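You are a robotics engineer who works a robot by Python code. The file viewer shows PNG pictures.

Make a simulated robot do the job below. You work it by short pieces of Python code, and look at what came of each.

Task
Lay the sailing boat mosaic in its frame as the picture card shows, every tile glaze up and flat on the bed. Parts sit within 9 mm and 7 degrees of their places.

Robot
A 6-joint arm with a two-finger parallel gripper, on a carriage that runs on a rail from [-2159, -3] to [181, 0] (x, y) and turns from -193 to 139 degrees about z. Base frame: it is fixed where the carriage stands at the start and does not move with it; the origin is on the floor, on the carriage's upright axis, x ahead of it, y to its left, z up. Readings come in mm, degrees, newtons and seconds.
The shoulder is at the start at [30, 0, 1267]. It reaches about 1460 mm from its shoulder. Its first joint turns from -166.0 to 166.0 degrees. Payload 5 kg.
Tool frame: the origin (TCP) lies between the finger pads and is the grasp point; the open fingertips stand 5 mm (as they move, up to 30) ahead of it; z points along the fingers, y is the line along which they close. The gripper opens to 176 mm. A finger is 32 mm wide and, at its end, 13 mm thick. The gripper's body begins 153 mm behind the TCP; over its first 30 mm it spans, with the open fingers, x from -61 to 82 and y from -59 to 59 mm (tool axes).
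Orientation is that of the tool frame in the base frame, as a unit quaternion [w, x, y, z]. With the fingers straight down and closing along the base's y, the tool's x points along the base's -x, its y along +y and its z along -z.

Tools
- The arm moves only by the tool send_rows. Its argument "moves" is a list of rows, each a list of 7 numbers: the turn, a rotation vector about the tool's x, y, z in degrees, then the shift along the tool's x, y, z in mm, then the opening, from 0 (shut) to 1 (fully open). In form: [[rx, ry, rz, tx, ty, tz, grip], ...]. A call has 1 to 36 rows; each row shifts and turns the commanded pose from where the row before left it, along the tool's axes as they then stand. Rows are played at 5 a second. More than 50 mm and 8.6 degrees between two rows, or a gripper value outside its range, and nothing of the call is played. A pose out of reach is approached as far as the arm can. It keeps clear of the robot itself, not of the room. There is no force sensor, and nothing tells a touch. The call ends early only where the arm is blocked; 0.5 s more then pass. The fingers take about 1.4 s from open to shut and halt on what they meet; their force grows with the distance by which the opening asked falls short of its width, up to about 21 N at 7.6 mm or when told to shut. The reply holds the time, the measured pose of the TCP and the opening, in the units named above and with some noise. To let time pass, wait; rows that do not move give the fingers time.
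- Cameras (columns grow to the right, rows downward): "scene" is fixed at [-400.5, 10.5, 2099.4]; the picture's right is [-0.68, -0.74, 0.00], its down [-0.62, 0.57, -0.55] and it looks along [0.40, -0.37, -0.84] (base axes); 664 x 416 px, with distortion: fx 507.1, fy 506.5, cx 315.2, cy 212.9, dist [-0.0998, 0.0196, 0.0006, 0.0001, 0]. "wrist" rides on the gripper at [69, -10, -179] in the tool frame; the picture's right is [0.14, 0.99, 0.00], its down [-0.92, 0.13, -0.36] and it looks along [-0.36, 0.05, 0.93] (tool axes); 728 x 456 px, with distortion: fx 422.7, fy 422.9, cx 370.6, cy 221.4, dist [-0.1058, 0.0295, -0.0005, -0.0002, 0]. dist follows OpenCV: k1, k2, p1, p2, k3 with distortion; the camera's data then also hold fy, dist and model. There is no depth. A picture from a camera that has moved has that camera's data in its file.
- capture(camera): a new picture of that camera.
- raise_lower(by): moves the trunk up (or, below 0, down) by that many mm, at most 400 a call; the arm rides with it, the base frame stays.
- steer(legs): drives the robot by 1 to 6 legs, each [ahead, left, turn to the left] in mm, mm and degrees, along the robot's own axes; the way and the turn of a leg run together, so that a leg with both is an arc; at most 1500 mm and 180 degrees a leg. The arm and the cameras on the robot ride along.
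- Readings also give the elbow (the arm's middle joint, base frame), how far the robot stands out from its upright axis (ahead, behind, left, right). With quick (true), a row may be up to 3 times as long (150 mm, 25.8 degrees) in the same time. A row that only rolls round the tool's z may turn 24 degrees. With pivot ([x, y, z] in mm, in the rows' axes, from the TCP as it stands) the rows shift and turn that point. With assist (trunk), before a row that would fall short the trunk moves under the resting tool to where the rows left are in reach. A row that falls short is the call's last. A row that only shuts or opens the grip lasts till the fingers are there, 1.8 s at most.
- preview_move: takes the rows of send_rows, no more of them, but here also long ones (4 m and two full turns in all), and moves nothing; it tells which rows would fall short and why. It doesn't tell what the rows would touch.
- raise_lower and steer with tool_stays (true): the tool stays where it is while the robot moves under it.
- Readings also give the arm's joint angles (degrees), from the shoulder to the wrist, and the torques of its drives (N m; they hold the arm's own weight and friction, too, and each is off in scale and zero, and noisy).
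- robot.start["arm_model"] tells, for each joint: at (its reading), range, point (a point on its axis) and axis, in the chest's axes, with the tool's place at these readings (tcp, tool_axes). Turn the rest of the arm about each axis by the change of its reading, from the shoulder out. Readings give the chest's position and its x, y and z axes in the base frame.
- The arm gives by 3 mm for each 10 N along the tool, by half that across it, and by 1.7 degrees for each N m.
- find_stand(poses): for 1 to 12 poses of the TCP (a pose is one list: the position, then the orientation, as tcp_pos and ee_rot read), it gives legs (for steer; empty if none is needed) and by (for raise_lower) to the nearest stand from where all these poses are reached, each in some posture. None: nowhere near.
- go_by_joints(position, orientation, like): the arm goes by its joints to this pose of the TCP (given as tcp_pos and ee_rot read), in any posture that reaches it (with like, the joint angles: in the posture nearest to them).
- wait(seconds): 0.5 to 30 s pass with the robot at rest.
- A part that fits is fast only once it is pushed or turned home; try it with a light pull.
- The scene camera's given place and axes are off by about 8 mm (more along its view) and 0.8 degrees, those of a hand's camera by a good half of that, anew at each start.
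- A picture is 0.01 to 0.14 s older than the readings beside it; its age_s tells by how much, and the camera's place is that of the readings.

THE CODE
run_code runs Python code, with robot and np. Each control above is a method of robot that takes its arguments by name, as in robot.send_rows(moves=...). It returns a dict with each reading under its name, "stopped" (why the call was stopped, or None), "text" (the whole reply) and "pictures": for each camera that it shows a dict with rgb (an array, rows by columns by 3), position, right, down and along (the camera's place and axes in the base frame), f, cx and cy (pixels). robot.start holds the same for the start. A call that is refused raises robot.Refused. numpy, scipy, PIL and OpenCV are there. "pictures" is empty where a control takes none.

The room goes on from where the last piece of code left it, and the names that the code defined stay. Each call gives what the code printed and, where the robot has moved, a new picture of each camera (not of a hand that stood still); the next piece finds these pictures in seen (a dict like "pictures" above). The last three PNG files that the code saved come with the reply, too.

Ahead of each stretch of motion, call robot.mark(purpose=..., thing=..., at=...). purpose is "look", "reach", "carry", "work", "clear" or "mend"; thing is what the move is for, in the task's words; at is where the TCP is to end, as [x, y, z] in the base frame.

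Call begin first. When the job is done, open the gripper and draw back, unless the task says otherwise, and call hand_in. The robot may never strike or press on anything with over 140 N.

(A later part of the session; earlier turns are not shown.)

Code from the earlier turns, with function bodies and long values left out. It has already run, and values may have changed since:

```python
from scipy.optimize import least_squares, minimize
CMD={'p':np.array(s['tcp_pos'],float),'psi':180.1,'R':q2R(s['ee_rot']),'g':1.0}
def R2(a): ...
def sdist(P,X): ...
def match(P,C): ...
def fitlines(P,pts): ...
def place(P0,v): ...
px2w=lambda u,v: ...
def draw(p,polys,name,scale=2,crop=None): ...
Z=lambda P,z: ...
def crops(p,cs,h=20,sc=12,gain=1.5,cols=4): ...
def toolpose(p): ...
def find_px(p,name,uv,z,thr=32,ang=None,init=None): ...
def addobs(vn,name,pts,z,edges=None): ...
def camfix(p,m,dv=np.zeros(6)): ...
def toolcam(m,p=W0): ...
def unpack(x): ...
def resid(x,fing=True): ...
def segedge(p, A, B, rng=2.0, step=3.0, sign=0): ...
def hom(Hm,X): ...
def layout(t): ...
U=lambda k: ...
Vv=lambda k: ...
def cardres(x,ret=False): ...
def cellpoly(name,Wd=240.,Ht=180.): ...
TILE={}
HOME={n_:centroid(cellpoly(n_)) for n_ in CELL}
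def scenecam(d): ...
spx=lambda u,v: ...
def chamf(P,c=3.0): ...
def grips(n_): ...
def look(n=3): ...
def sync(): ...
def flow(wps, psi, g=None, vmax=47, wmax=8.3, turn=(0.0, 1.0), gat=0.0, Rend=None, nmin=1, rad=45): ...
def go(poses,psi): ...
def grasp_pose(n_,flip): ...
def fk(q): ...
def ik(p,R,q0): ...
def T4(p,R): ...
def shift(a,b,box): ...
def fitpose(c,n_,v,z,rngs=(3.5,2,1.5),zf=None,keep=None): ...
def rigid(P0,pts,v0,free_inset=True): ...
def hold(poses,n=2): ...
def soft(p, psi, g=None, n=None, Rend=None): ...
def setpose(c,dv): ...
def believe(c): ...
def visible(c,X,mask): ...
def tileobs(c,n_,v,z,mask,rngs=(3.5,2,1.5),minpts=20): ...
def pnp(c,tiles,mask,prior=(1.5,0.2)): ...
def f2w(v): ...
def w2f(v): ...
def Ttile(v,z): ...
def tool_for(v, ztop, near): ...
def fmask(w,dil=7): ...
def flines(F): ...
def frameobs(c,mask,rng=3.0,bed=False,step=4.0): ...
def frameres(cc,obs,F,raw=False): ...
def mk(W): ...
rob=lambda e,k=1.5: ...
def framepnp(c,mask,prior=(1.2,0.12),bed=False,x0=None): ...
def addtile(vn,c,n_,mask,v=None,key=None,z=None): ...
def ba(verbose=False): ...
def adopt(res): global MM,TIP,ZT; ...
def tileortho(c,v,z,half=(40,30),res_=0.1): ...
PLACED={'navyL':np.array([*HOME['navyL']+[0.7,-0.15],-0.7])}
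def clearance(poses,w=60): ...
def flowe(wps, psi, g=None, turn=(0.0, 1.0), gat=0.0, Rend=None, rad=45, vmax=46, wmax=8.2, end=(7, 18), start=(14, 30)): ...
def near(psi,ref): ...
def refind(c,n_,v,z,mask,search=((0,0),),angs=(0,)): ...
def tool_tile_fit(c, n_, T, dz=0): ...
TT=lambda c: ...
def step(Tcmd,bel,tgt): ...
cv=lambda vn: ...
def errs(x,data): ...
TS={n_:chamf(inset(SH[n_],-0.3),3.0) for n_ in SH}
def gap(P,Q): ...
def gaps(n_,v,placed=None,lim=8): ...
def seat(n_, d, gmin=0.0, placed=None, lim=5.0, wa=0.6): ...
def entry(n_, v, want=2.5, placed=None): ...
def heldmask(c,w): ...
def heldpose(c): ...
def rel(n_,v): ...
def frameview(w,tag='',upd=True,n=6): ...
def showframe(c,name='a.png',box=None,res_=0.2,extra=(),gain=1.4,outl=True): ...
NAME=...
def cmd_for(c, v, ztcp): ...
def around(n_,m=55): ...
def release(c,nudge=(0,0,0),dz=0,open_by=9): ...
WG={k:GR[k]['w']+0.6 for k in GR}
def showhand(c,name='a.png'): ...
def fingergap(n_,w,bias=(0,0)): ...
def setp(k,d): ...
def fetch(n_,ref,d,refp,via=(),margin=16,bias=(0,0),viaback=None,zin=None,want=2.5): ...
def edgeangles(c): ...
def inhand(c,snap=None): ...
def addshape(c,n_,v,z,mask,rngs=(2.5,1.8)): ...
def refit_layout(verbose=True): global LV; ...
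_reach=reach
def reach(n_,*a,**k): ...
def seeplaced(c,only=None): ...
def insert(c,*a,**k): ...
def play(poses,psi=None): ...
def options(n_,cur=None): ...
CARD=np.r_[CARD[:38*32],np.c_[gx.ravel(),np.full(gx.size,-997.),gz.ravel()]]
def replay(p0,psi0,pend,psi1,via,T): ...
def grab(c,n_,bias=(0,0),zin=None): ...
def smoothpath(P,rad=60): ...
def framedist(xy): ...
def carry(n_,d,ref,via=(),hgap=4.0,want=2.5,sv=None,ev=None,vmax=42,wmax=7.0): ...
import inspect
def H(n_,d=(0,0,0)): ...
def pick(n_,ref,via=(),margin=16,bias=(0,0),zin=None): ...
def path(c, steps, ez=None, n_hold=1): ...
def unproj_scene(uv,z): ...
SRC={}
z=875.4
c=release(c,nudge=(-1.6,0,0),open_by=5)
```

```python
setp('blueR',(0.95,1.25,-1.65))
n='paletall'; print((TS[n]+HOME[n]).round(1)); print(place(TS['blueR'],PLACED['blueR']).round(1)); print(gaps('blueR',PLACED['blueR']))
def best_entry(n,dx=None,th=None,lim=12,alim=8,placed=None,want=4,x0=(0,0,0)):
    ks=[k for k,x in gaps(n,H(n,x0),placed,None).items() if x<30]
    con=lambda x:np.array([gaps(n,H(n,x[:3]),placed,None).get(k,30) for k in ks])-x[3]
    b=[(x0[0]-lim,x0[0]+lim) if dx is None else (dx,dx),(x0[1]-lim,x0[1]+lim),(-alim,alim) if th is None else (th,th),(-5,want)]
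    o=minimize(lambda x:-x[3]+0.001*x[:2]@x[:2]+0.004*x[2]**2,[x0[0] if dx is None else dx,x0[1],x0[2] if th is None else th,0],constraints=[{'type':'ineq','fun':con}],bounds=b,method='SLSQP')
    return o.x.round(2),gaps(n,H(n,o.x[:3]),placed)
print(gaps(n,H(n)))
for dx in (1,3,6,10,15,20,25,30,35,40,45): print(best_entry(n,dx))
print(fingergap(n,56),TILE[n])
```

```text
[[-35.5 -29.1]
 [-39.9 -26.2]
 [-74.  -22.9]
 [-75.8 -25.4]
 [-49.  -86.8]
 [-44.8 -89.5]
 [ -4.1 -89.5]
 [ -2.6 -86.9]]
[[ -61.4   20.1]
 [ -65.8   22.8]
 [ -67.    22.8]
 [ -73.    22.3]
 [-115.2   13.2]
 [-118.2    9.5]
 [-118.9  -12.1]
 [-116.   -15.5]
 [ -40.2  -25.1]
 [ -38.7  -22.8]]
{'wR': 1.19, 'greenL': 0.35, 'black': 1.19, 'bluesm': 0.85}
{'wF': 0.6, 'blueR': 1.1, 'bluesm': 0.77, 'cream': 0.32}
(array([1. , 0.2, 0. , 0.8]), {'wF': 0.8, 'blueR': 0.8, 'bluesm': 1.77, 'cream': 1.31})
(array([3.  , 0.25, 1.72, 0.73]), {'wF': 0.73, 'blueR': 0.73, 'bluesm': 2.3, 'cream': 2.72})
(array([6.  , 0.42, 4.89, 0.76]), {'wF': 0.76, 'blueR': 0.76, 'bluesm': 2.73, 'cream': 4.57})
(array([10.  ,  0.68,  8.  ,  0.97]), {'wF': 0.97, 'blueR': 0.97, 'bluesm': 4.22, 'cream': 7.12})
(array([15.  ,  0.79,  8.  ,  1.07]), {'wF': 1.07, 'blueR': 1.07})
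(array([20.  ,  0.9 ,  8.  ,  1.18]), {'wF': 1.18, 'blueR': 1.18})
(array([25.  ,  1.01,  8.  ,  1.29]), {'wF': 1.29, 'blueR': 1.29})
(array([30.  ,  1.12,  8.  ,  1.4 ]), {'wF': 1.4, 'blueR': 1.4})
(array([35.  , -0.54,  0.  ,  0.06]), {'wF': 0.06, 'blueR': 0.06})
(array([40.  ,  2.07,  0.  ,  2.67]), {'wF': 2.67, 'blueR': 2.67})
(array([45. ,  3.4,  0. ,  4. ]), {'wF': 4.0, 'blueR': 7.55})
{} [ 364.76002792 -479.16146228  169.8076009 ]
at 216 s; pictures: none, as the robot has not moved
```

```python
OFF0=np.array([-2.6,-1.7,-1.5]); OFFT=np.array([-0.8,-1.5,-1.2]); ZO=-1.0; OPSI=0.55
c=pick('paletall',109,zin=21.7)
c=carry('paletall',(-1,0),-60,sv=H('paletall',(-0.5,0.3,0)),ev=H('paletall',(3.5,-1.2,0)))
showframe(c,'b.png',box=(-135,20,-105,10),res_=0.15)
```

```text
paletall psi 109.4 19 card clearance (np.float64(88.3), 'fing', 0)
t 219.6 cmd [ 360.8 -459.7  876.4] meas [359.5, -457.8, 874.2] rot err [ 0.09 -0.07 -0.66] w 56.3 j [54.2, 26.2, 0.0, 129.3, -0.3, 24.5, 16.0]
   cam minus cmd [-2.67  1.62 -0.99]
   paletall [ 364.44 -479.11  169.68   -0.35] moved [-0.3  0.1 -0.1] 131 [0.1, -0.04, 0.1, -0.07] rms 0.15
   finger room {}
t 221.7 cmd [ 361.6 -461.5  853.7] meas [359.9, -458.3, 851.3] rot err [ 0.16  0.03 -0.77] w 40.1 j [54.2, 28.2, 0.0, 129.8, -0.2, 22.0, 16.4]
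   heights [852.7 852.7 851.3 853.2] -> top of tile 21.5 ahead of the TCP
   width 40.1 expected 40.2 fit [ 0.91 -2.28 -0.05] ins -0.22 121 [0.09, 0.0, 0.06, -0.02] rms 0.20 in hand [-20.95  -1.38  21.45]
   off flush 0.05 deg, off centre 0.11[-20.95  -1.38  21.45]
seat [-0.5  0.3  0. ] {'wF': 0.9, 'blueR': 0.85, 'bluesm': 0.43, 'cream': -0.02} entry [ 3.5 -1.2  0. ] {'wF': -0.6, 'blueR': 1.96, 'bluesm': 3.5, 'cream': 3.04}
34 psi -60.7 card clearance (np.float64(80.0), 'tip', 33)
t 228.7 cmd [ 134.7 -616.6  883.3] meas [134.6, -618.0, 880.7] rot err [-0.04  0.16 -0.79] w 40.1 j [80.4, 28.9, 0.0, 121.5, -0.2, 29.5, 159.7]
paletall hover pose [ 132.07 -618.26  881.17] minus cmd [-2.67 -1.68 -2.17] [-0.41  0.04  0.91] corr [-0.9   2.04 -0.5  -0.27  0.03  0.18] sd [0.22 0.1  0.21] {'iL': 44, 'iR': 23, 'iN': 40, 'iF': 28, 'oL': 20, 'oR': 7, 'oN': 5, 'oF': 44}
   off flush 0.07 deg, off centre 0.04  in hand [ 0.12 -0.06 -0.03 -0.07] [0.04, 0.03, 0.1, 0.03] 129
  held [ 2.95 -0.63  0.33] top 859.6 {'wF': -0.05, 'blueR': 1.48, 'bluesm': 2.97, 'cream': 2.68}
     navyL [1.1  0.4  0.54] was [ 0.65  0.45 -0.1 ] ins 0.60 105 [0.21, -0.21, 0.1, -0.6]
     tealM [2.06 0.16 0.26] was [1.8 0.1 0.2] ins 0.14 77 [-0.0, None, 0.03, -0.02]
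     tealR [ 0.2   0.18 -0.53] was [-0.2  0.5 -0.1] ins 0.16 95 [-0.1, 0.22, -0.36, 0.29]
     greenD [-0.17  1.32  0.62] was [0.1 1.2 0.3] ins 0.01 105 [-0.02, 0.09, -0.06, 0.01]
     greenL [-0.37  0.93 -0.18] was [-0.55  1.1   0.  ] ins -0.03 98 [-0.0, -0.01, -0.0, 0.04]
     brown [-0.17  0.02 -1.42] was [ 0.05  0.2  -1.6 ] ins -0.09 70 [-0.01, None, -0.02, -0.01]
     blueL [-0.94  2.2   1.8 ] was [-0.8  2.2  1.8] ins -0.04 109 [-0.14, 0.08, -0.1, 0.22]
     yellow [-1.32 -0.55  0.83] was [-1.39 -0.54  0.41] ins -0.05 111 [-0.09, -0.01, -0.05, 0.1]
     blueR [ 1.28  1.12 -1.48] was [ 0.95  1.25 -1.65] ins 0.20 87 [-0.29, -0.12, 0.29, -0.03, 0.09]
at 229 s; pictures: scene, wrist, a.png, b.png
```

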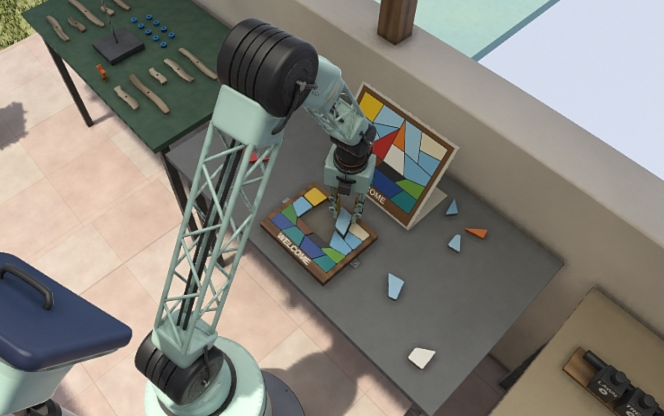

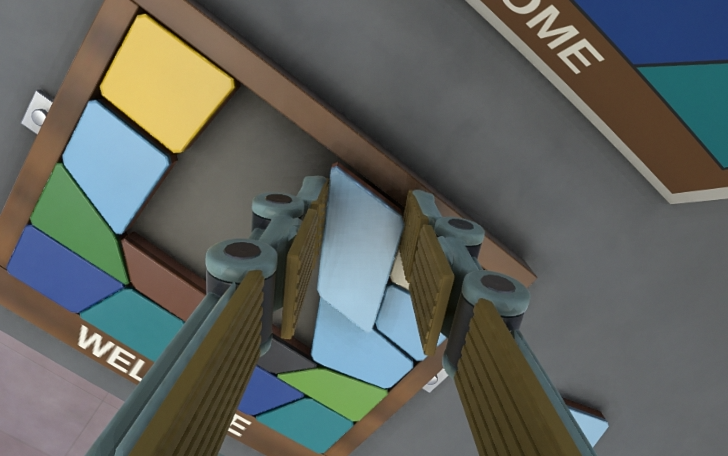

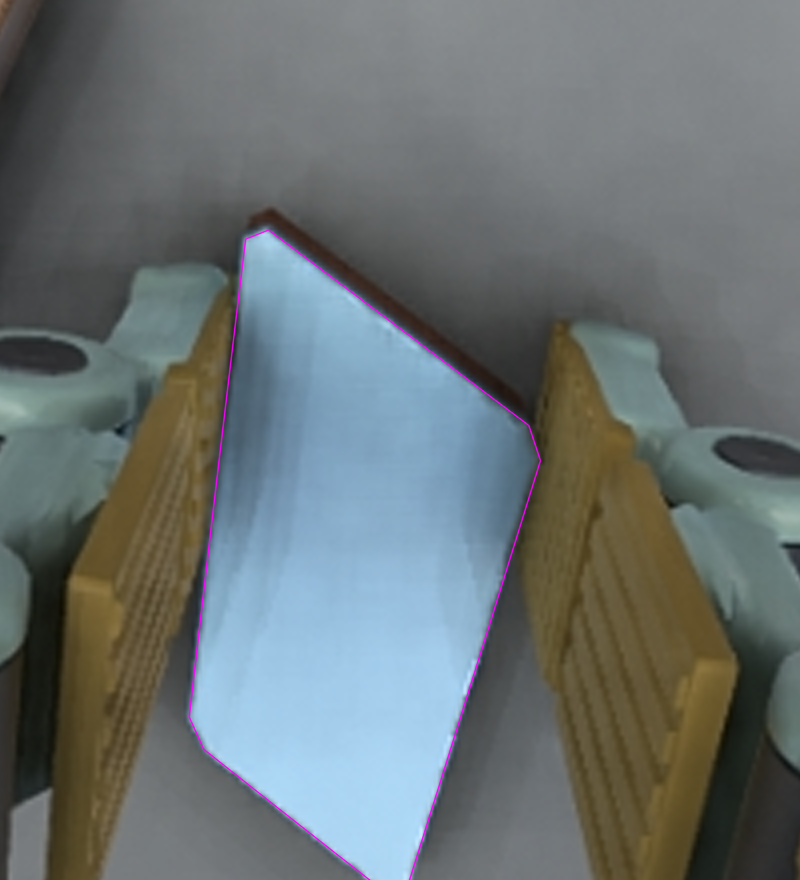

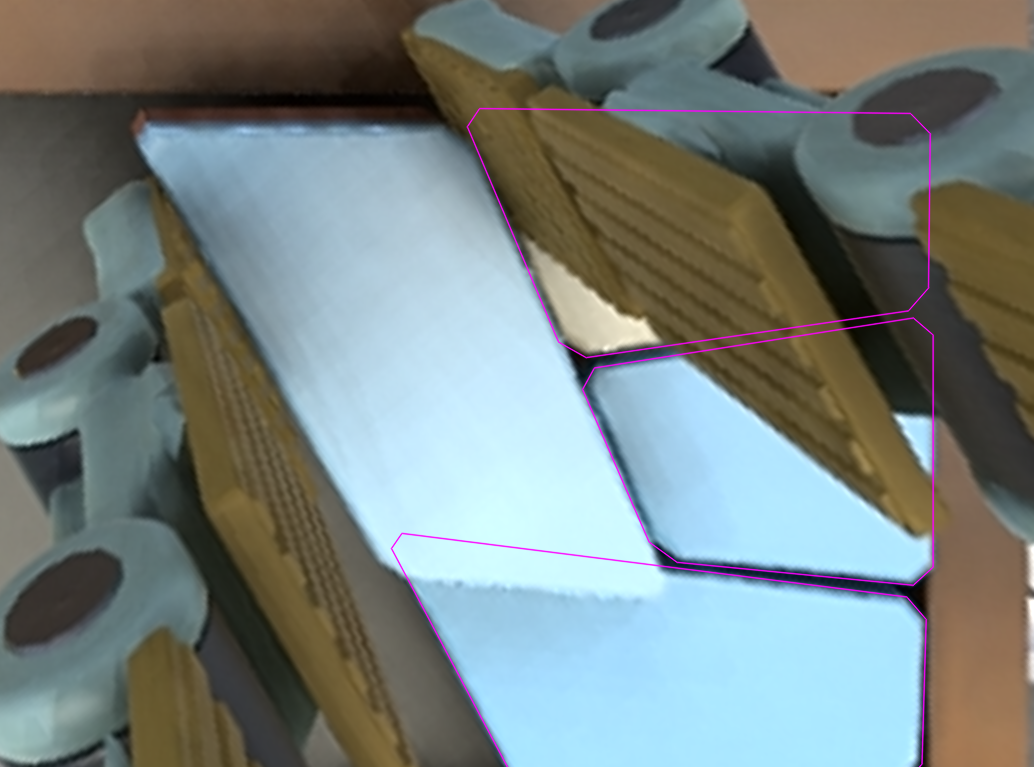

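```python
c=path(c,[((3.2,-1.0,0.2),878.5),((3.2,-0.9,0.2),876.0),((2.8,0.5,0),875.4),((1.2,2.1,0),875.1),((-0.4,2.0,0),875.1),((-0.9,0.8,0),875.1),((-0.8,0.3,0),875.1)],ez=-1.8)
showframe(c,'b.png',box=(-135,20,-105,30),res_=0.15)
```

```text
t 230.5 cmd [ 130.9 -615.7  876.9] meas [130.5, -615.8, 874.2] rot err [-0.2   0.12 -0.61] w 40.1 j [80.7, 29.2, 0.0, 122.0, -0.2, 28.6, 159.9]
   torques [0.35, -50.73, -0.83, -21.84, 0.33, 0.67, 0.71]
paletall in pose [ 128.35 -616.72  875.17] minus cmd [-2.54 -1.01 -1.73] [-0.46  0.03  0.72] corr [-1.82 -0.38 -0.61 -0.24  0.04  0.23] sd [0.21 0.09 0.19] {'iL': 38, 'iR': 21, 'iN': 38, 'iF': 28, 'oL': 15, 'oR': 6, 'oN': 4, 'oF': 44}
   off flush 0.09 deg, off centre -0.08  in hand [ 0.16 -0.02 -0.02 -0.01] [0.08, -0.1, 0.09, -0.04] 127 [-20.74  -1.59  21.45]
  held [-0.44  0.96 -0.21] top 853.58 {'wF': 1.43, 'blueR': 0.18, 'bluesm': 0.84, 'cream': 0.35}
     navyL [1.38 0.36 0.2 ] was [ 0.65  0.45 -0.1 ] ins 0.51 93 [0.15, -0.16, 0.07, -0.86]
     tealM [2.18 0.15 0.16] was [1.8 0.1 0.2] ins 0.15 79 [0.0, None, 0.04, -0.02]
     tealR [ 0.45  0.29 -0.36] was [-0.2  0.5 -0.1] ins 0.23 87 [-0.08, 0.19, -0.24, 0.21]
     greenD [0.06 1.21 0.62] was [0.1 1.2 0.3] ins -0.05 105 [-0.0, 0.19, -0.12, -0.03]
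     greenL [-0.3   1.01 -0.22] was [-0.55  1.1   0.  ] ins 0.01 98 [-0.02, 0.0, -0.02, 0.04]
     brown [-0.05 -0.01 -1.38] was [ 0.05  0.2  -1.6 ] ins -0.10 72 [0.01, None, 0.01, -0.04]
     blueL [-0.82  2.21  1.94] was [-0.8  2.2  1.8] ins -0.04 109 [-0.14, 0.11, -0.11, 0.28]
     yellow [-1.2  -0.58  0.73] was [-1.39 -0.54  0.41] ins -0.08 111 [-0.09, 0.23, -0.08, 0.09]
     blueR [ 1.35  1.46 -1.  ] was [ 0.95  1.25 -1.65] ins 0.15 89 [-0.26, -0.11, 0.3, -0.09, 0.07]
at 231 s; pictures: scene, wrist, b.png
```

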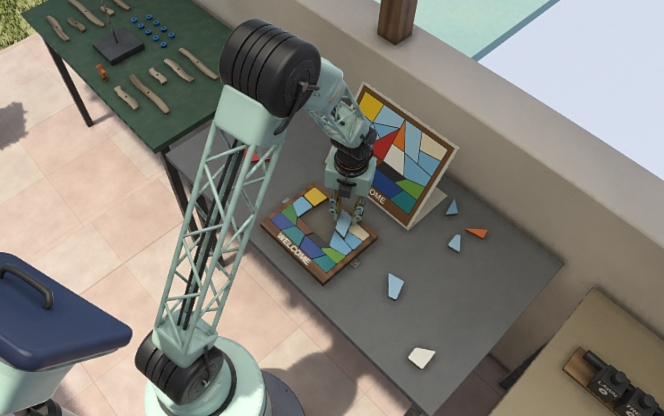

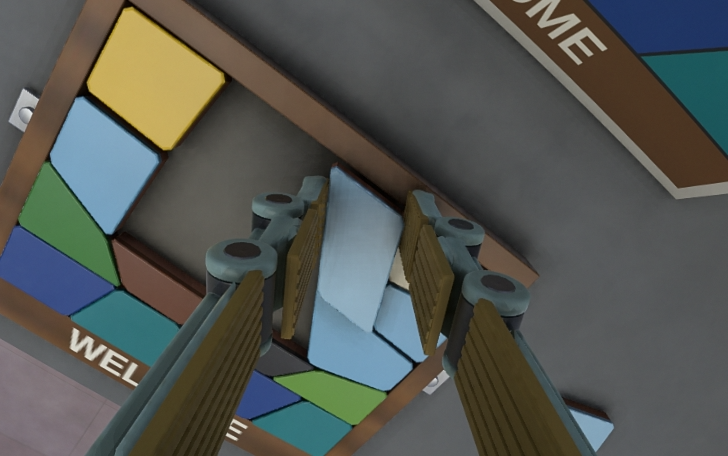

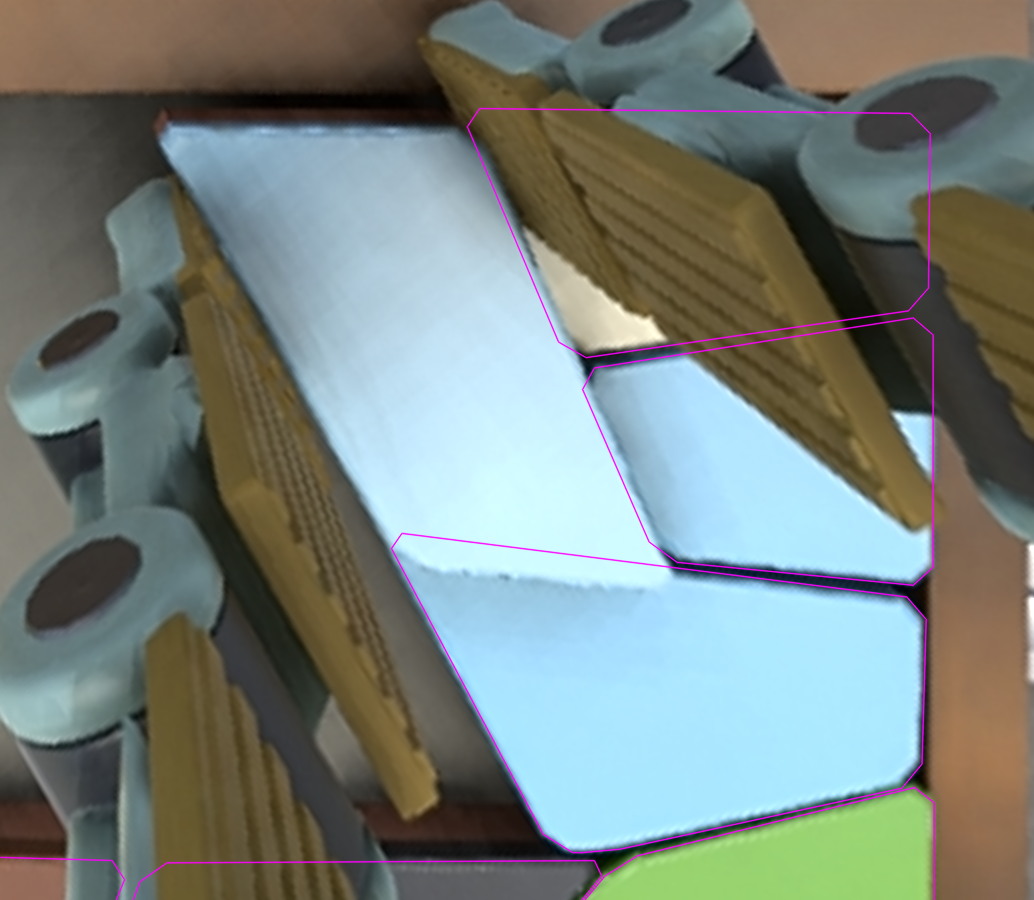

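```python
setp('blueR',(1.05,1.55,-1.1))
c=release(c,open_by=5)
showframe(c,'b.png',box=(-135,20,-105,30),res_=0.15); print(CMD['psi'])
for k in ('paletop','palesm','bluetri','red','orange','white'): print(k,options(k),(TS[k]+HOME[k]).round(1).tolist())
```

```text
t 231.3 cmd [ 130.9 -615.7  876.9] meas [130.6, -615.9, 874.3] rot err [-0.2   0.12 -0.61] w 44.9 j [80.7, 29.2, 0.0, 121.9, -0.2, 28.6, 160.0]
paletall let go pose [ 128.75 -616.99  875.04] minus cmd [-2.13 -1.29 -1.86] [-0.45  0.03  0.71] corr [-1.46 -0.57 -0.83 -0.2   0.02  0.2 ] sd [0.21 0.08 0.19] {'iL': 38, 'iR': 21, 'iN': 37, 'iF': 40, 'oL': 15, 'oR': 5, 'oN': 4, 'oF': 43}
  lies [0.52 0.38 1.83] ins -0.06 129 [-0.01, 0.02, 0.0, 0.02] rms 0.16 {'wF': 0.85, 'blueR': 1.51, 'bluesm': -0.01, 'cream': 0.51}
     navyL [1.42 0.37 0.15] was [ 0.65  0.45 -0.1 ] ins 0.50 93 [0.15, -0.15, 0.07, -0.94]
     tealM [2.1  0.12 0.23] was [1.8 0.1 0.2] ins 0.16 75 [-0.01, None, 0.02, -0.0]
     tealR [ 0.45  0.18 -0.66] was [-0.2  0.5 -0.1] ins 0.21 85 [-0.11, 0.19, -0.2, 0.21]
     navyM [ 0.66 -0.29 -0.81] was [0.7 0.5 0. ] ins 0.31 47 [-0.03, -0.0, -0.06, None]
     greenD [-0.09  1.28  0.53] was [0.1 1.2 0.3] ins 0.01 105 [-0.02, -0.04, -0.1, -0.03]
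     greenL [-0.16  0.99 -0.1 ] was [-0.55  1.1   0.  ] ins 0.06 96 [0.01, -0.05, 0.03, -0.06]
     brown [-0.1  -0.   -1.45] was [ 0.05  0.2  -1.6 ] ins -0.09 68 [-0.0, None, 0.02, -0.02]
     blueL [-0.87  2.13  1.78] was [-0.8  2.2  1.8] ins -0.06 109 [-0.13, 0.07, -0.11, 0.22]
     yellow [-1.35 -0.59  0.87] was [-1.39 -0.54  0.41] ins -0.08 111 [-0.1, 0.19, -0.07, 0.11]
     blueR [ 1.26  1.46 -0.82] was [ 1.05  1.55 -1.1 ] ins 0.22 117 [-0.28, -0.09, 0.26, -0.04, 0.09]
     paletall [0.48 0.37 1.74] was [0.52 0.38 1.83] ins -0.04 119 [-0.01, 0.02, 0.01, 0.05]
-61.02039075793242
paletop [(83, -48, 22), (263, 132, 202)] [[67.4, -41.5], [65.0, -39.7], [3.1, -65.1], [0.3, -69.2], [0.3, -86.5], [3.3, -89.5], [58.8, -89.5], [62.2, -86.5]]
palesm [(147, -55, 86), (327, 125, 266)] [[71.9, 19.0], [69.1, 22.0], [61.4, 22.0], [56.8, 19.5], [34.2, -14.6], [35.2, -18.6], [65.3, -35.5], [68.1, -33.9]]
bluetri [(247, 104, 22), (293, -76, 202)] [[34.6, -19.4], [30.4, -20.5], [2.7, -62.3], [3.9, -63.7], [64.4, -38.8], [64.6, -36.2]]
red [(118, 21, 57), (298, 201, 237)] [[55.6, 19.5], [54.2, 22.0], [3.3, 22.0], [0.3, 19.0], [0.3, -61.2], [1.9, -61.7]]
orange [(208, 43, -60), (388, 223, 120)] [[-0.7, -29.5], [-3.7, -26.5], [-32.8, -26.5], [-34.3, -29.1], [-2.2, -85.5], [-0.7, -85.1]]
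white [(252, 95, 0), (288, -85, 180)] [[-0.7, 19.0], [-3.7, 22.0], [-60.3, 22.0], [-61.8, 19.4], [-37.8, -22.9], [-33.3, -25.5], [-3.7, -25.5], [-0.7, -22.5]]
at 231 s; pictures: scene, wrist, b.png
```

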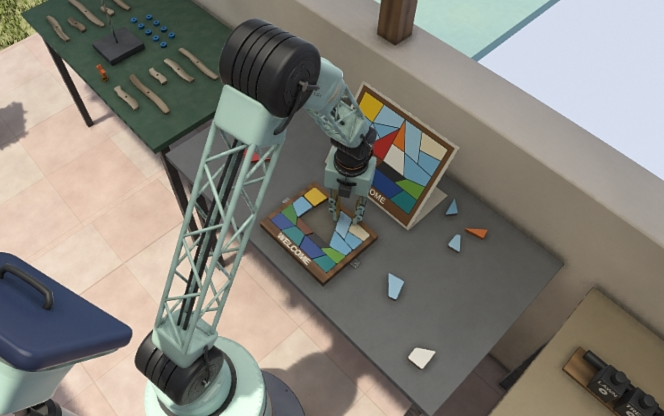

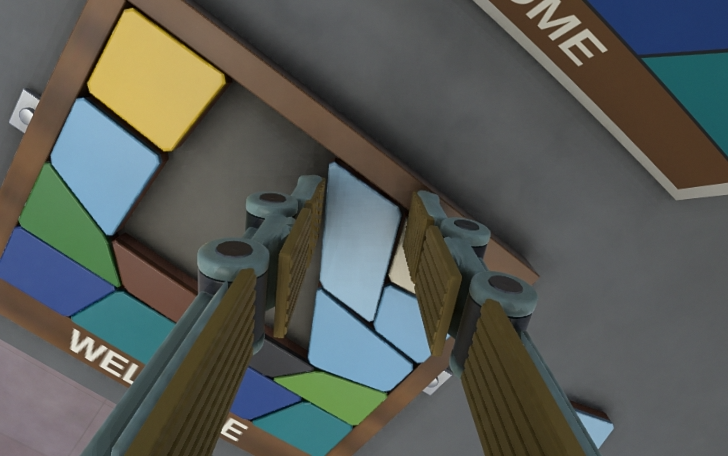

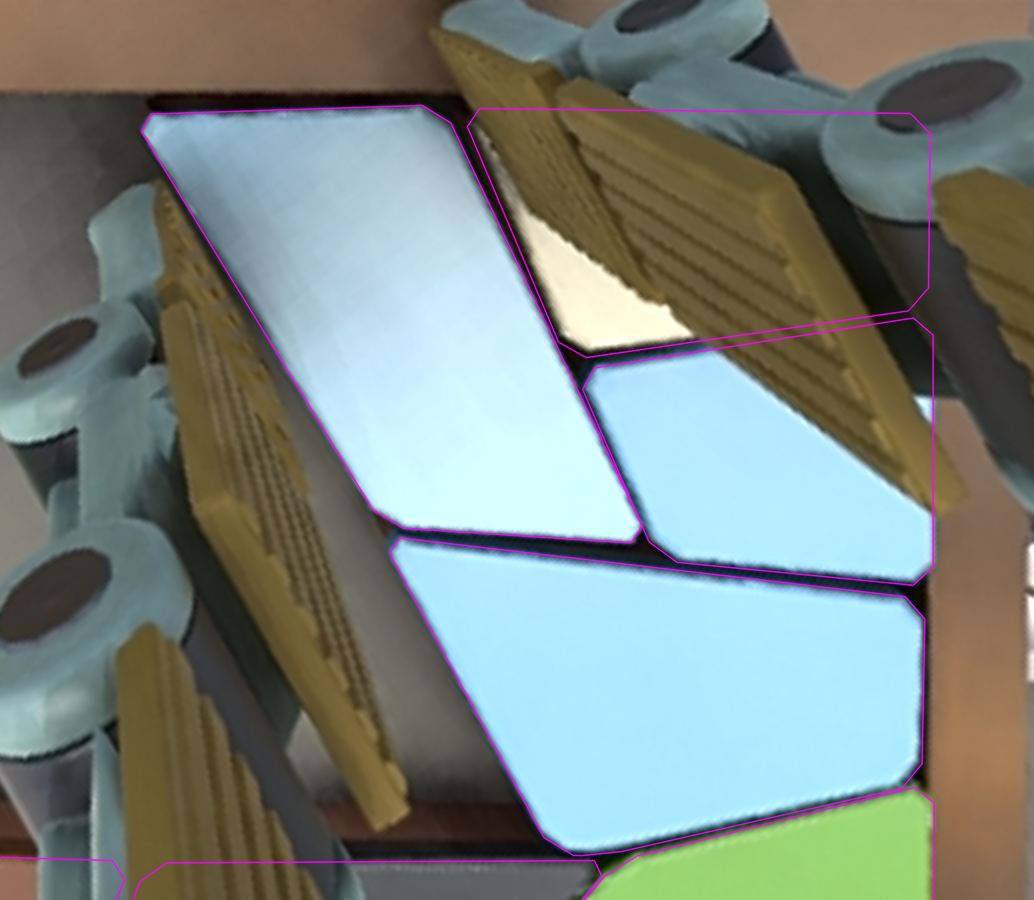

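```python
setp('blueR',(1.05,1.5,-0.9)); setp('yellow',(-1.4,-0.5,0.8))
print(gaps('paletop',H('paletop')),gaps('paletop',H('paletop',(-5,3,0))),gaps('yellow',PLACED['yellow']))
OFF0=np.array([-2.6,-1.7,-1.6]); OFFT=np.array([-0.5,-2.2,-1.4]); ZO=-1.3
c=pick('paletop',-48,zin=21.7)
c=carry('paletop',(1,0),22,sv=H('paletop',(1.2,0,0)),ev=H('paletop',(-5,2.5,0)))
showframe(c,'b.png',box=(-30,135,-105,30),res_=0.15)
```

```text
{'wF': 0.6, 'blueL': 7.06, 'yellow': -0.63, 'paletall': 1.43} {'wF': 3.6, 'yellow': 4.69, 'paletall': -2.1} {'wL': 1.65, 'wF': -0.26, 'blueL': 3.43}
paletop psi -47.6 11 card clearance (np.float64(79.2), 'tip', 0)
t 233.8 cmd [-108.2 -573.6  876.6] meas [-110.3, -574.2, 874.5] rot err [-0.05 -0.1  -0.67] w 60.1 j [103.7, 27.6, 0.0, 125.9, -0.2, 26.4, 123.5]
   cam minus cmd [-3.69 -2.61 -1.45]
   paletop [-116.01 -565.08  289.68   -0.1 ] moved [-3.  -0.9 -0.4] 114 [0.04, -0.03, -0.04, 0.01] rms 0.14
   finger room {}
t 235.8 cmd [-109.3 -574.3  854.1] meas [-111.4, -576.2, 852.5] rot err [-0.15 -0.06 -0.75] w 43.3 j [103.6, 29.6, 0.0, 126.3, -0.4, 24.1, 124.6]
   heights [852.8 852.8 852.5 852.8] -> top of tile 21.7 ahead of the TCP
   width 43.3 expected 43.7 fit [-0.45  0.42 -0.27] ins 0.11 112 [-0.08, 0.2, -0.02, 0.08] rms 0.26 in hand [-12.12  -4.58  21.71]
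   off flush 0.27 deg, off centre 0.11[-12.12  -4.58  21.71]
seat [1.2 0.  0. ] {'wF': 0.6, 'blueL': 6.34, 'yellow': -1.82, 'paletall': 2.63} entry [-5.   2.5  0. ] {'wF': 3.1, 'yellow': 4.63, 'paletall': -2.36}
20 psi 22.2 card clearance (np.float64(90.2), 'tip', 19)
t 240.0 cmd [ 206.3 -606.2  883.7] meas [206.2, -604.9, 881.5] rot err [ 0.    0.   -0.51] w 43.3 j [73.8, 29.2, 0.0, 120.7, 0.2, 30.2, 83.4]
paletop hover pose [ 204.66 -606.14  881.56] minus cmd [-1.63  0.1  -2.15] [ 0.02 -0.09  0.56] corr [-0.96  0.56 -0.82 -0.01  0.01  0.24] sd [0.09 0.16 0.23] {'iL': 22, 'iR': 13, 'iN': 48, 'iF': 37, 'oL': 19, 'oR': 8, 'oN': 11, 'oF': 49}
   off flush 0.34 deg, off centre 0.16  in hand [ 0.21  0.05 -0.07  0.01] [-0.06, 0.46, -0.02, 0.02] 113
  held [-4.66  3.98 -0.06] top 859.83 {'wF': 4.56, 'blueL': 7.73, 'yellow': 4.43, 'paletall': -1.29}
     tealM [2.3  0.49 0.21] was [1.8 0.1 0.2] ins 0.34 110 [-0.09, 0.12, -0.29, 0.1]
     tealR [ 0.01  0.62 -0.26] was [-0.2  0.5 -0.1] ins 0.33 94 [-0.2, 0.15, -0.22, 0.43]
     navyM [ 0.61  0.39 -0.28] was [0.7 0.5 0. ] ins 0.48 123 [-0.43, 0.27, -0.05, 0.23]
     greenD [-0.08  1.74  0.54] was [0.1 1.2 0.3] ins 0.24 66 [-0.03, -0.04, -0.01, None]
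     greenL [-0.37  1.38  0.12] was [-0.55  1.1   0.  ] ins 0.05 98 [-0.01, -0.04, 0.06, -0.15]
     black [-1.65  1.07  0.18] was [-1.45  1.25  0.3 ] ins 0.74 94 [0.08, -0.29, 0.02, -0.49]
     brown [-0.13  0.45 -1.77] was [ 0.05  0.2  -1.6 ] ins 0.44 84 [-0.11, 0.05, -0.03, 0.04]
     blueL [-0.59  2.38  1.69] was [-0.8  2.2  1.8] ins -0.04 109 [-0.14, 0.08, -0.12, 0.21]
     yellow [-1.09 -0.25  0.69] was [-1.4 -0.5  0.8] ins -0.11 99 [-0.08, 0.17, -0.09, 0.11]
     blueR [ 1.57  1.25 -1.26] was [ 1.05  1.5  -0.9 ] ins -0.26 51 [-0.14, 0.01, -0.01, None, -0.01]
     cream [-0.21  0.82 -0.77] was [ 0.18  1.11 -0.65] ins -0.17 64 [None, -0.01, 0.0, 0.04]
at 240 s; pictures: scene, wrist, a.png, b.png
```

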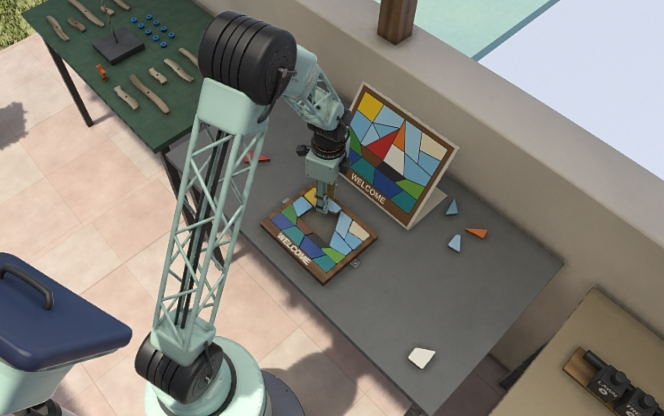

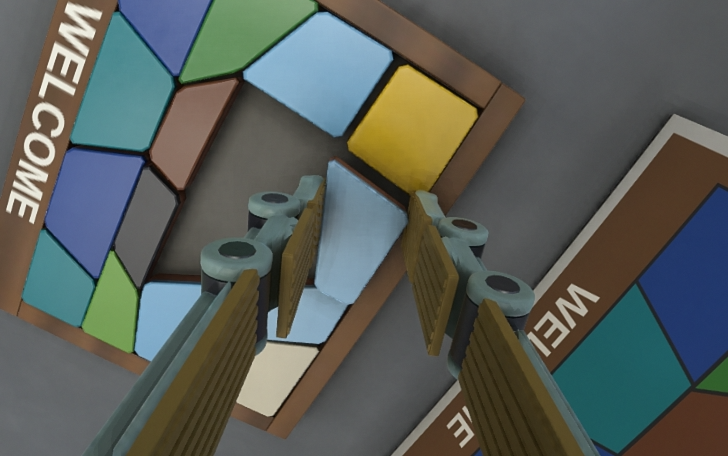

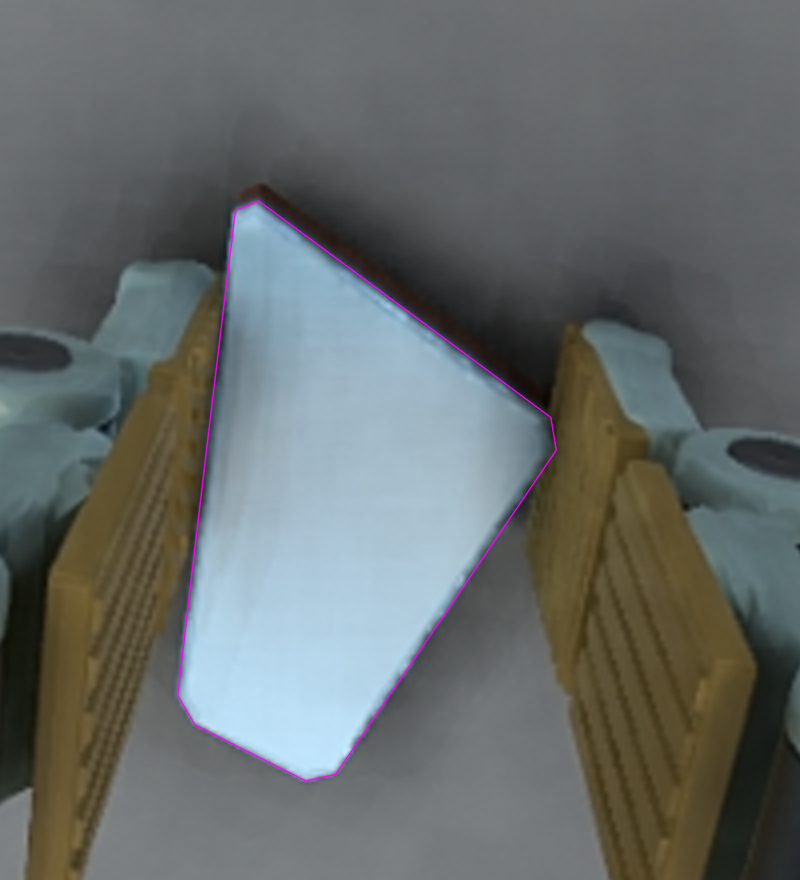

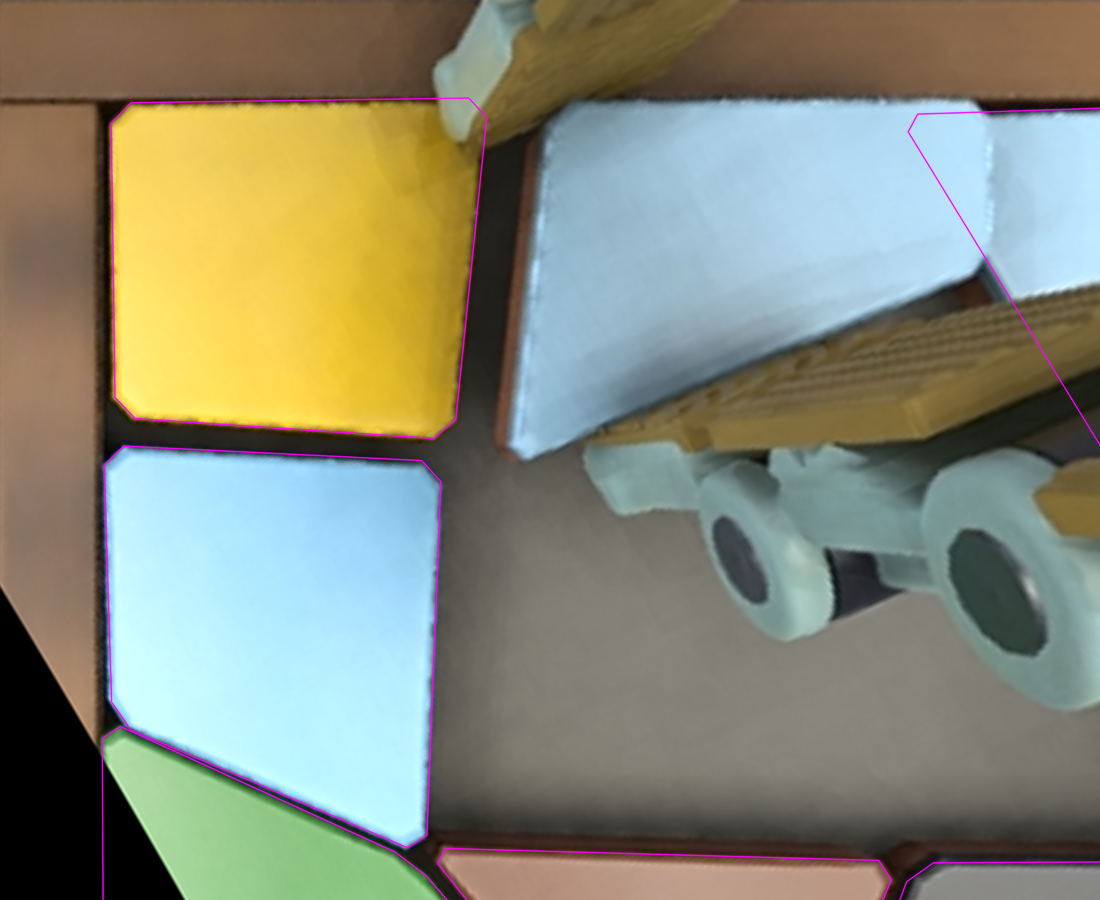

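```python
for d in [(-3,6,0),(-2.6,6,0),(-2.5,7,0),(0,4,0),(1.4,2,0),(1.2,0.2,0)]: print(d,gaps('paletop',H('paletop',d)))
z=875.2
c=path(c,[((-3,5.6,0),880),((-2.6,6,0),877),((-2.4,6,0),z+0.3),((-0.3,4.2,0),z),((1.6,2.0,0),z),((1.7,0.2,0),z),((1.3,-0.1,0),z)],ez=-1.9)
showframe(c,'b.png',box=(-30,135,-105,30),res_=0.15)
```

```text
(-3, 6, 0) {'wF': 6.6, 'blueL': 5.14, 'yellow': 3.05, 'paletall': 1.17}
(-2.6, 6, 0) {'wF': 6.6, 'blueL': 4.85, 'yellow': 2.65, 'paletall': 1.51}
(-2.5, 7, 0) {'wF': 7.6, 'blueL': 4.1, 'yellow': 2.67, 'paletall': 2.12}
(0, 4, 0) {'wF': 4.6, 'blueL': 4.28, 'yellow': -0.16, 'paletall': 2.68}
(1.4, 2, 0) {'wF': 2.6, 'blueL': 4.62, 'yellow': -1.78, 'paletall': 2.83}
(1.2, 0.2, 0) {'wF': 0.8, 'blueL': 6.18, 'yellow': -1.79, 'paletall': 2.63}
t 241.6 cmd [ 212.3 -610.3  877.1] meas [210.1, -609.3, 874.8] rot err [-0.02  0.11 -0.45] w 43.3 j [73.6, 29.9, 0.0, 120.3, 0.5, 29.9, 83.5]
   torques [0.1, -52.27, -1.07, -21.84, 0.12, 0.76, 0.84]
paletop in pose [ 209.79 -609.55  875.26] minus cmd [-2.47  0.75 -1.84] [ 0.19 -0.16  0.52] corr [-0.18  1.6  -1.17 -0.04  0.06  0.27] sd [0.09 0.16 0.24] {'iL': 22, 'iR': 13, 'iN': 48, 'iF': 37, 'oL': 21, 'oR': 5, 'oN': 10, 'oF': 52}
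   off flush 0.33 deg, off centre 0.15  in hand [-0.1  -0.03  0.01  0.01] [-0.06, 0.33, -0.02, 0.03] 113 [-12.01  -4.56  21.71]
  held [ 0.39  0.6  -0.03] top 853.52 {'wF': 1.19, 'blueL': 6.36, 'yellow': -0.96, 'paletall': 1.81}
     tealM [2.26 0.46 0.4 ] was [1.8 0.1 0.2] ins 0.26 111 [-0.08, 0.12, -0.29, 0.08]
     tealR [ 0.04  0.59 -0.14] was [-0.2  0.5 -0.1] ins 0.26 94 [-0.2, 0.16, -0.24, 0.26]
     navyM [ 0.61  0.39 -0.29] was [0.7 0.5 0. ] ins 0.43 124 [-0.43, 0.15, -0.05, 0.18]
     greenD [-0.18  1.69  0.6 ] was [0.1 1.2 0.3] ins 0.22 68 [0.0, -0.06, 0.01, None]
     greenL [-0.28  1.26  0.1 ] was [-0.55  1.1   0.  ] ins 0.01 98 [0.02, -0.02, -0.02, 0.03]
     black [-1.6   0.99  0.18] was [-1.45  1.25  0.3 ] ins 0.73 94 [0.11, -0.23, 0.11, -0.53]
     brown [-0.23  0.43 -1.82] was [ 0.05  0.2  -1.6 ] ins 0.42 84 [-0.07, 0.01, 0.01, 0.01]
     blueL [-0.6   2.31  1.72] was [-0.8  2.2  1.8] ins -0.07 109 [-0.18, 0.09, -0.12, 0.25]
     yellow [-0.62 -0.5   0.65] was [-1.4 -0.5  0.8] ins 0.05 76 [0.02, None, -0.01, 0.0]
     blueR [ 1.63  1.49 -0.96] was [ 1.05  1.5  -0.9 ] ins 0.06 55 [-0.16, 0.01, -0.02, None, 0.06]
     cream [ 0.1   0.78 -0.86] was [ 0.18  1.11 -0.65] ins -0.12 65 [None, -0.03, 0.02, 0.02]
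     paletall [0.92 0.65 1.78] was [0.52 0.38 1.83] ins -0.08 45 [None, 0.01, 0.02, 0.04]
at 242 s; pictures: scene, wrist, b.png
```

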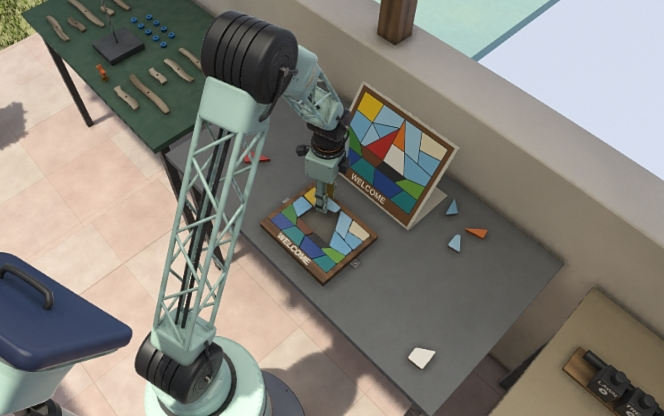

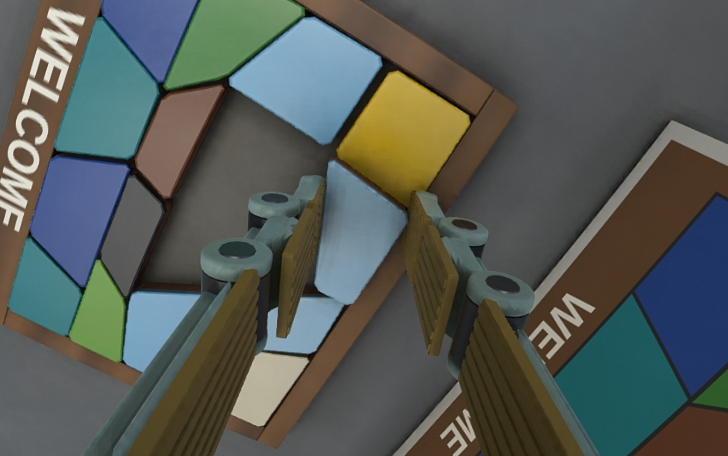

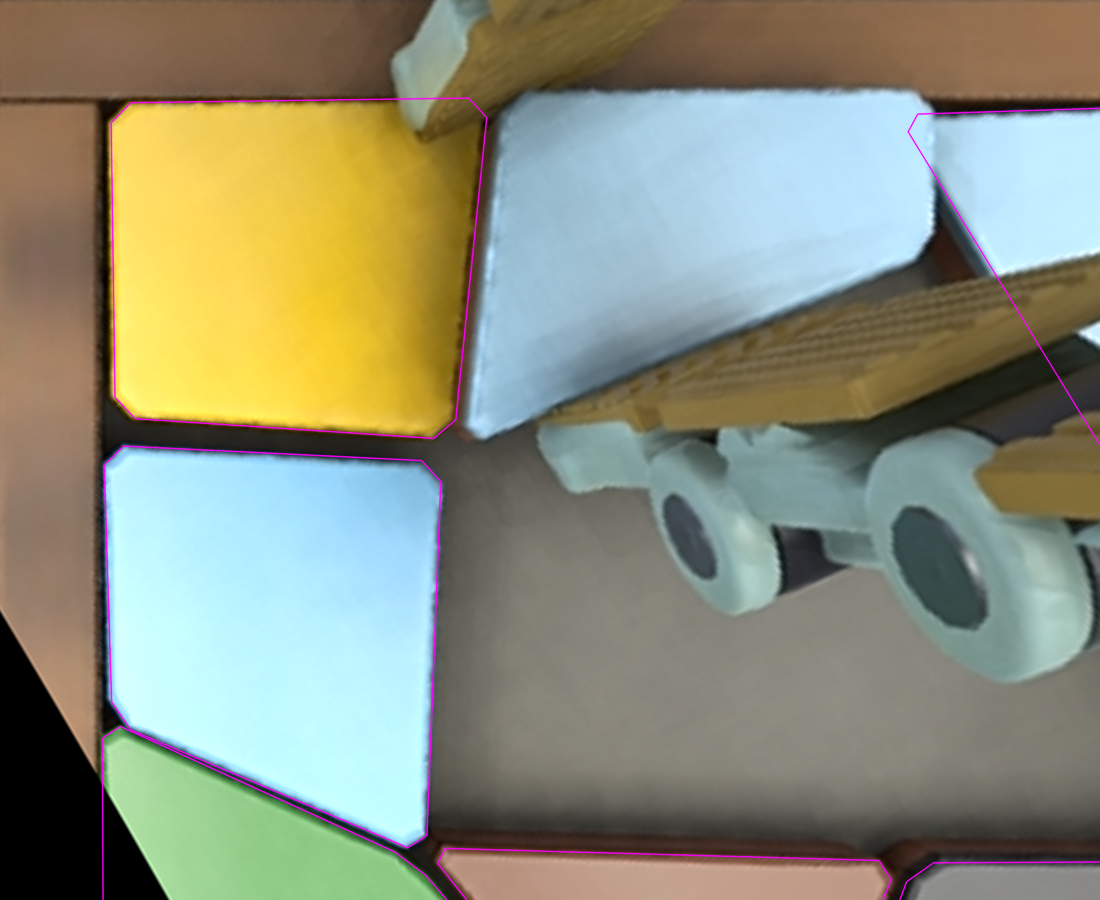

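```python
setp('yellow',(-0.2,-0.5,0.6))
c=release(c,nudge=(1.1,-0.5,0),open_by=5)
showframe(c,'b.png',box=(-30,135,-105,30),res_=0.15); print(CMD['psi'],options('palesm'))
```

```text
t 242.9 cmd [ 213.4 -610.8  877.1] meas [212.3, -610.3, 873.6] rot err [-0.02  0.11 -0.45] w 47.7 j [73.5, 30.0, 0.0, 120.2, 0.3, 29.9, 83.6]
paletop let go pose [ 210.23 -610.22  875.03] minus cmd [-3.13  0.57 -2.07] [ 0.   -0.16  0.48] corr [-0.16  0.67 -1.63 -0.05 -0.05  0.16] sd [0.09 0.16 0.24] {'iL': 23, 'iR': 13, 'iN': 46, 'iF': 44, 'oL': 21, 'oR': 5, 'oN': 10, 'oF': 52}
  lies [-0.6   0.45  1.99] ins 0.15 112 [0.01, 0.01, -0.03, 0.01] rms 0.14 {'wF': -0.09, 'blueL': 7.15, 'yellow': 1.29, 'paletall': 1.36}
     tealM [2.36 0.54 0.16] was [1.8 0.1 0.2] ins 0.26 111 [-0.18, 0.1, -0.3, 0.1]
     tealR [ 0.16  0.74 -0.42] was [-0.2  0.5 -0.1] ins 0.25 94 [-0.1, 0.16, -0.2, 0.34]
     navyM [ 0.74  0.42 -0.35] was [0.7 0.5 0. ] ins 0.44 123 [-0.47, 0.21, -0.05, 0.17]
     greenD [-0.26  1.71  0.52] was [0.1 1.2 0.3] ins 0.24 69 [0.0, -0.06, 0.01, None]
     greenL [-0.31  1.42 -0.12] was [-0.55  1.1   0.  ] ins 0.02 98 [0.01, -0.02, 0.01, -0.19]
     black [-1.58  1.06  0.12] was [-1.45  1.25  0.3 ] ins 0.73 94 [0.12, -0.27, 0.04, -0.45]
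     brown [-0.15  0.42 -1.83] was [ 0.05  0.2  -1.6 ] ins 0.44 84 [-0.05, 0.04, -0.01, 0.02]
     blueL [-0.58  2.25  1.62] was [-0.8  2.2  1.8] ins -0.09 109 [-0.15, 0.1, -0.1, 0.2]
     yellow [-0.17 -0.88  0.41] was [-0.2 -0.5  0.6] ins -0.09 104 [-0.12, 0.09, -0.14, 0.14]
     blueR [ 1.6   1.31 -1.25] was [ 1.05  1.5  -0.9 ] ins -0.22 52 [-0.1, 0.02, 0.0, None, 0.02]
     cream [-0.22  0.85 -0.93] was [ 0.18  1.11 -0.65] ins -0.15 70 [None, 0.01, 0.0, -0.01]
     paletall [0.79 0.73 1.83] was [0.52 0.38 1.83] ins -0.20 56 [None, 0.02, 0.01, -0.0]
     paletop [-0.6   0.44  1.96] was [-0.6   0.45  1.99] ins 0.16 97 [-0.05, 0.01, -0.03, 0.02]
22.27777237050729 [(218, -55, 86), (244, 125, 266)]
at 243 s; pictures: scene, wrist, b.png
```

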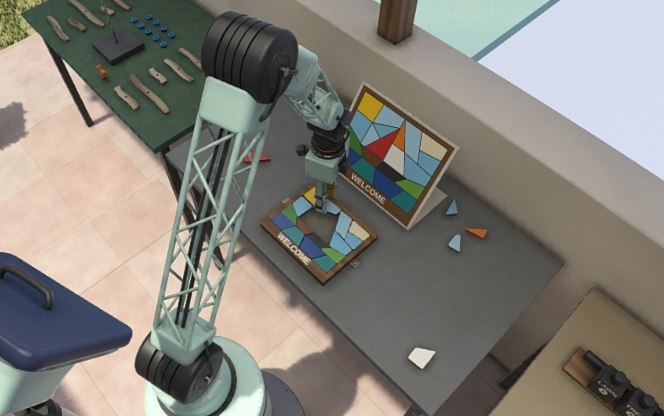

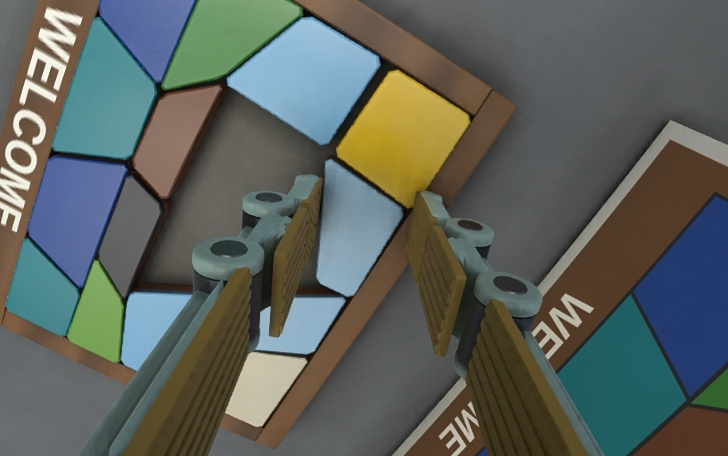

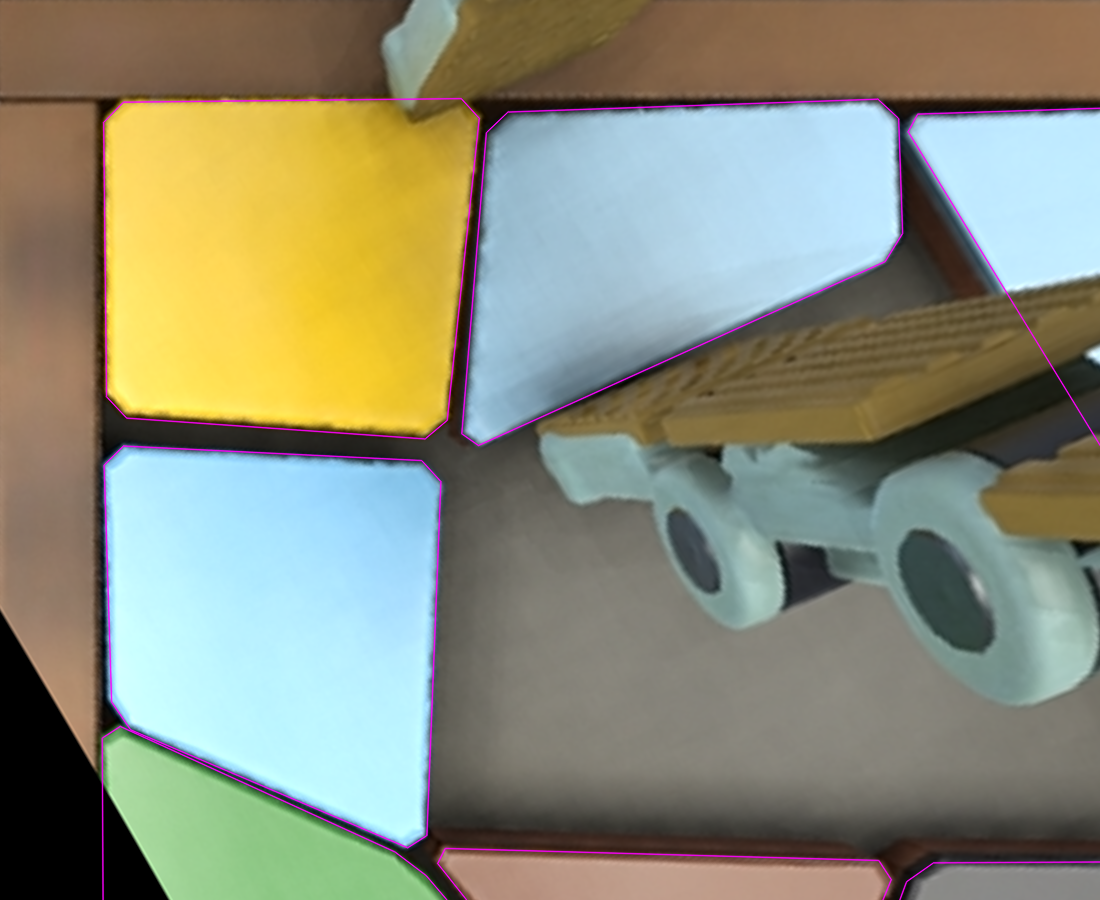

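```python
setp('paletop',(-0.8,0.4,2.0)); setp('yellow',(-0.3,-0.7,0.4)); setp('paletall',(0.5,0.45,1.8)); setp('brown',(-0.1,0.2,-1.6))
n='palesm'; print(gaps(n,H(n)), best_entry(n,want=3.5,alim=2)); sv=seat(n,(1,1)); print(rel(n,sv),gaps(n,sv))
print(gaps('blueL',PLACED['blueL']),gaps('brown',PLACED['brown']))
print(fingergap(n,WG[n]+16),TILE[n])
print(CARD.shape, CARD.min(0),CARD.max(0))
```

```text
{'greenD': 4.65, 'brown': 0.21, 'blueL': -0.89, 'yellow': 6.29, 'paletop': 3.54} (array([-1.83, -1.83,  1.8 ,  1.71]), {'greenD': 7.47, 'brown': 1.71, 'blueL': 1.71, 'yellow': 5.73, 'paletop': 1.71})
[-0.8   0.18  0.17] {'greenD': 5.01, 'brown': -0.0, 'blueL': 0.0, 'yellow': 6.83, 'paletop': 3.36}
{'wL': 0.6, 'greenD': 0.18, 'brown': 3.46, 'yellow': 3.4, 'paletop': 7.33} {'navyL': 4.83, 'tealM': 0.32, 'navyM': 4.27, 'greenD': 1.73, 'black': 2.13, 'blueL': 3.46}
{} [-144.04675406 -801.30747829  219.2974169 ]
(3640, 3) [-450. -997.  818.] [ 750. -740. 1096.]
at 243 s; pictures: none, as the robot has not moved
```

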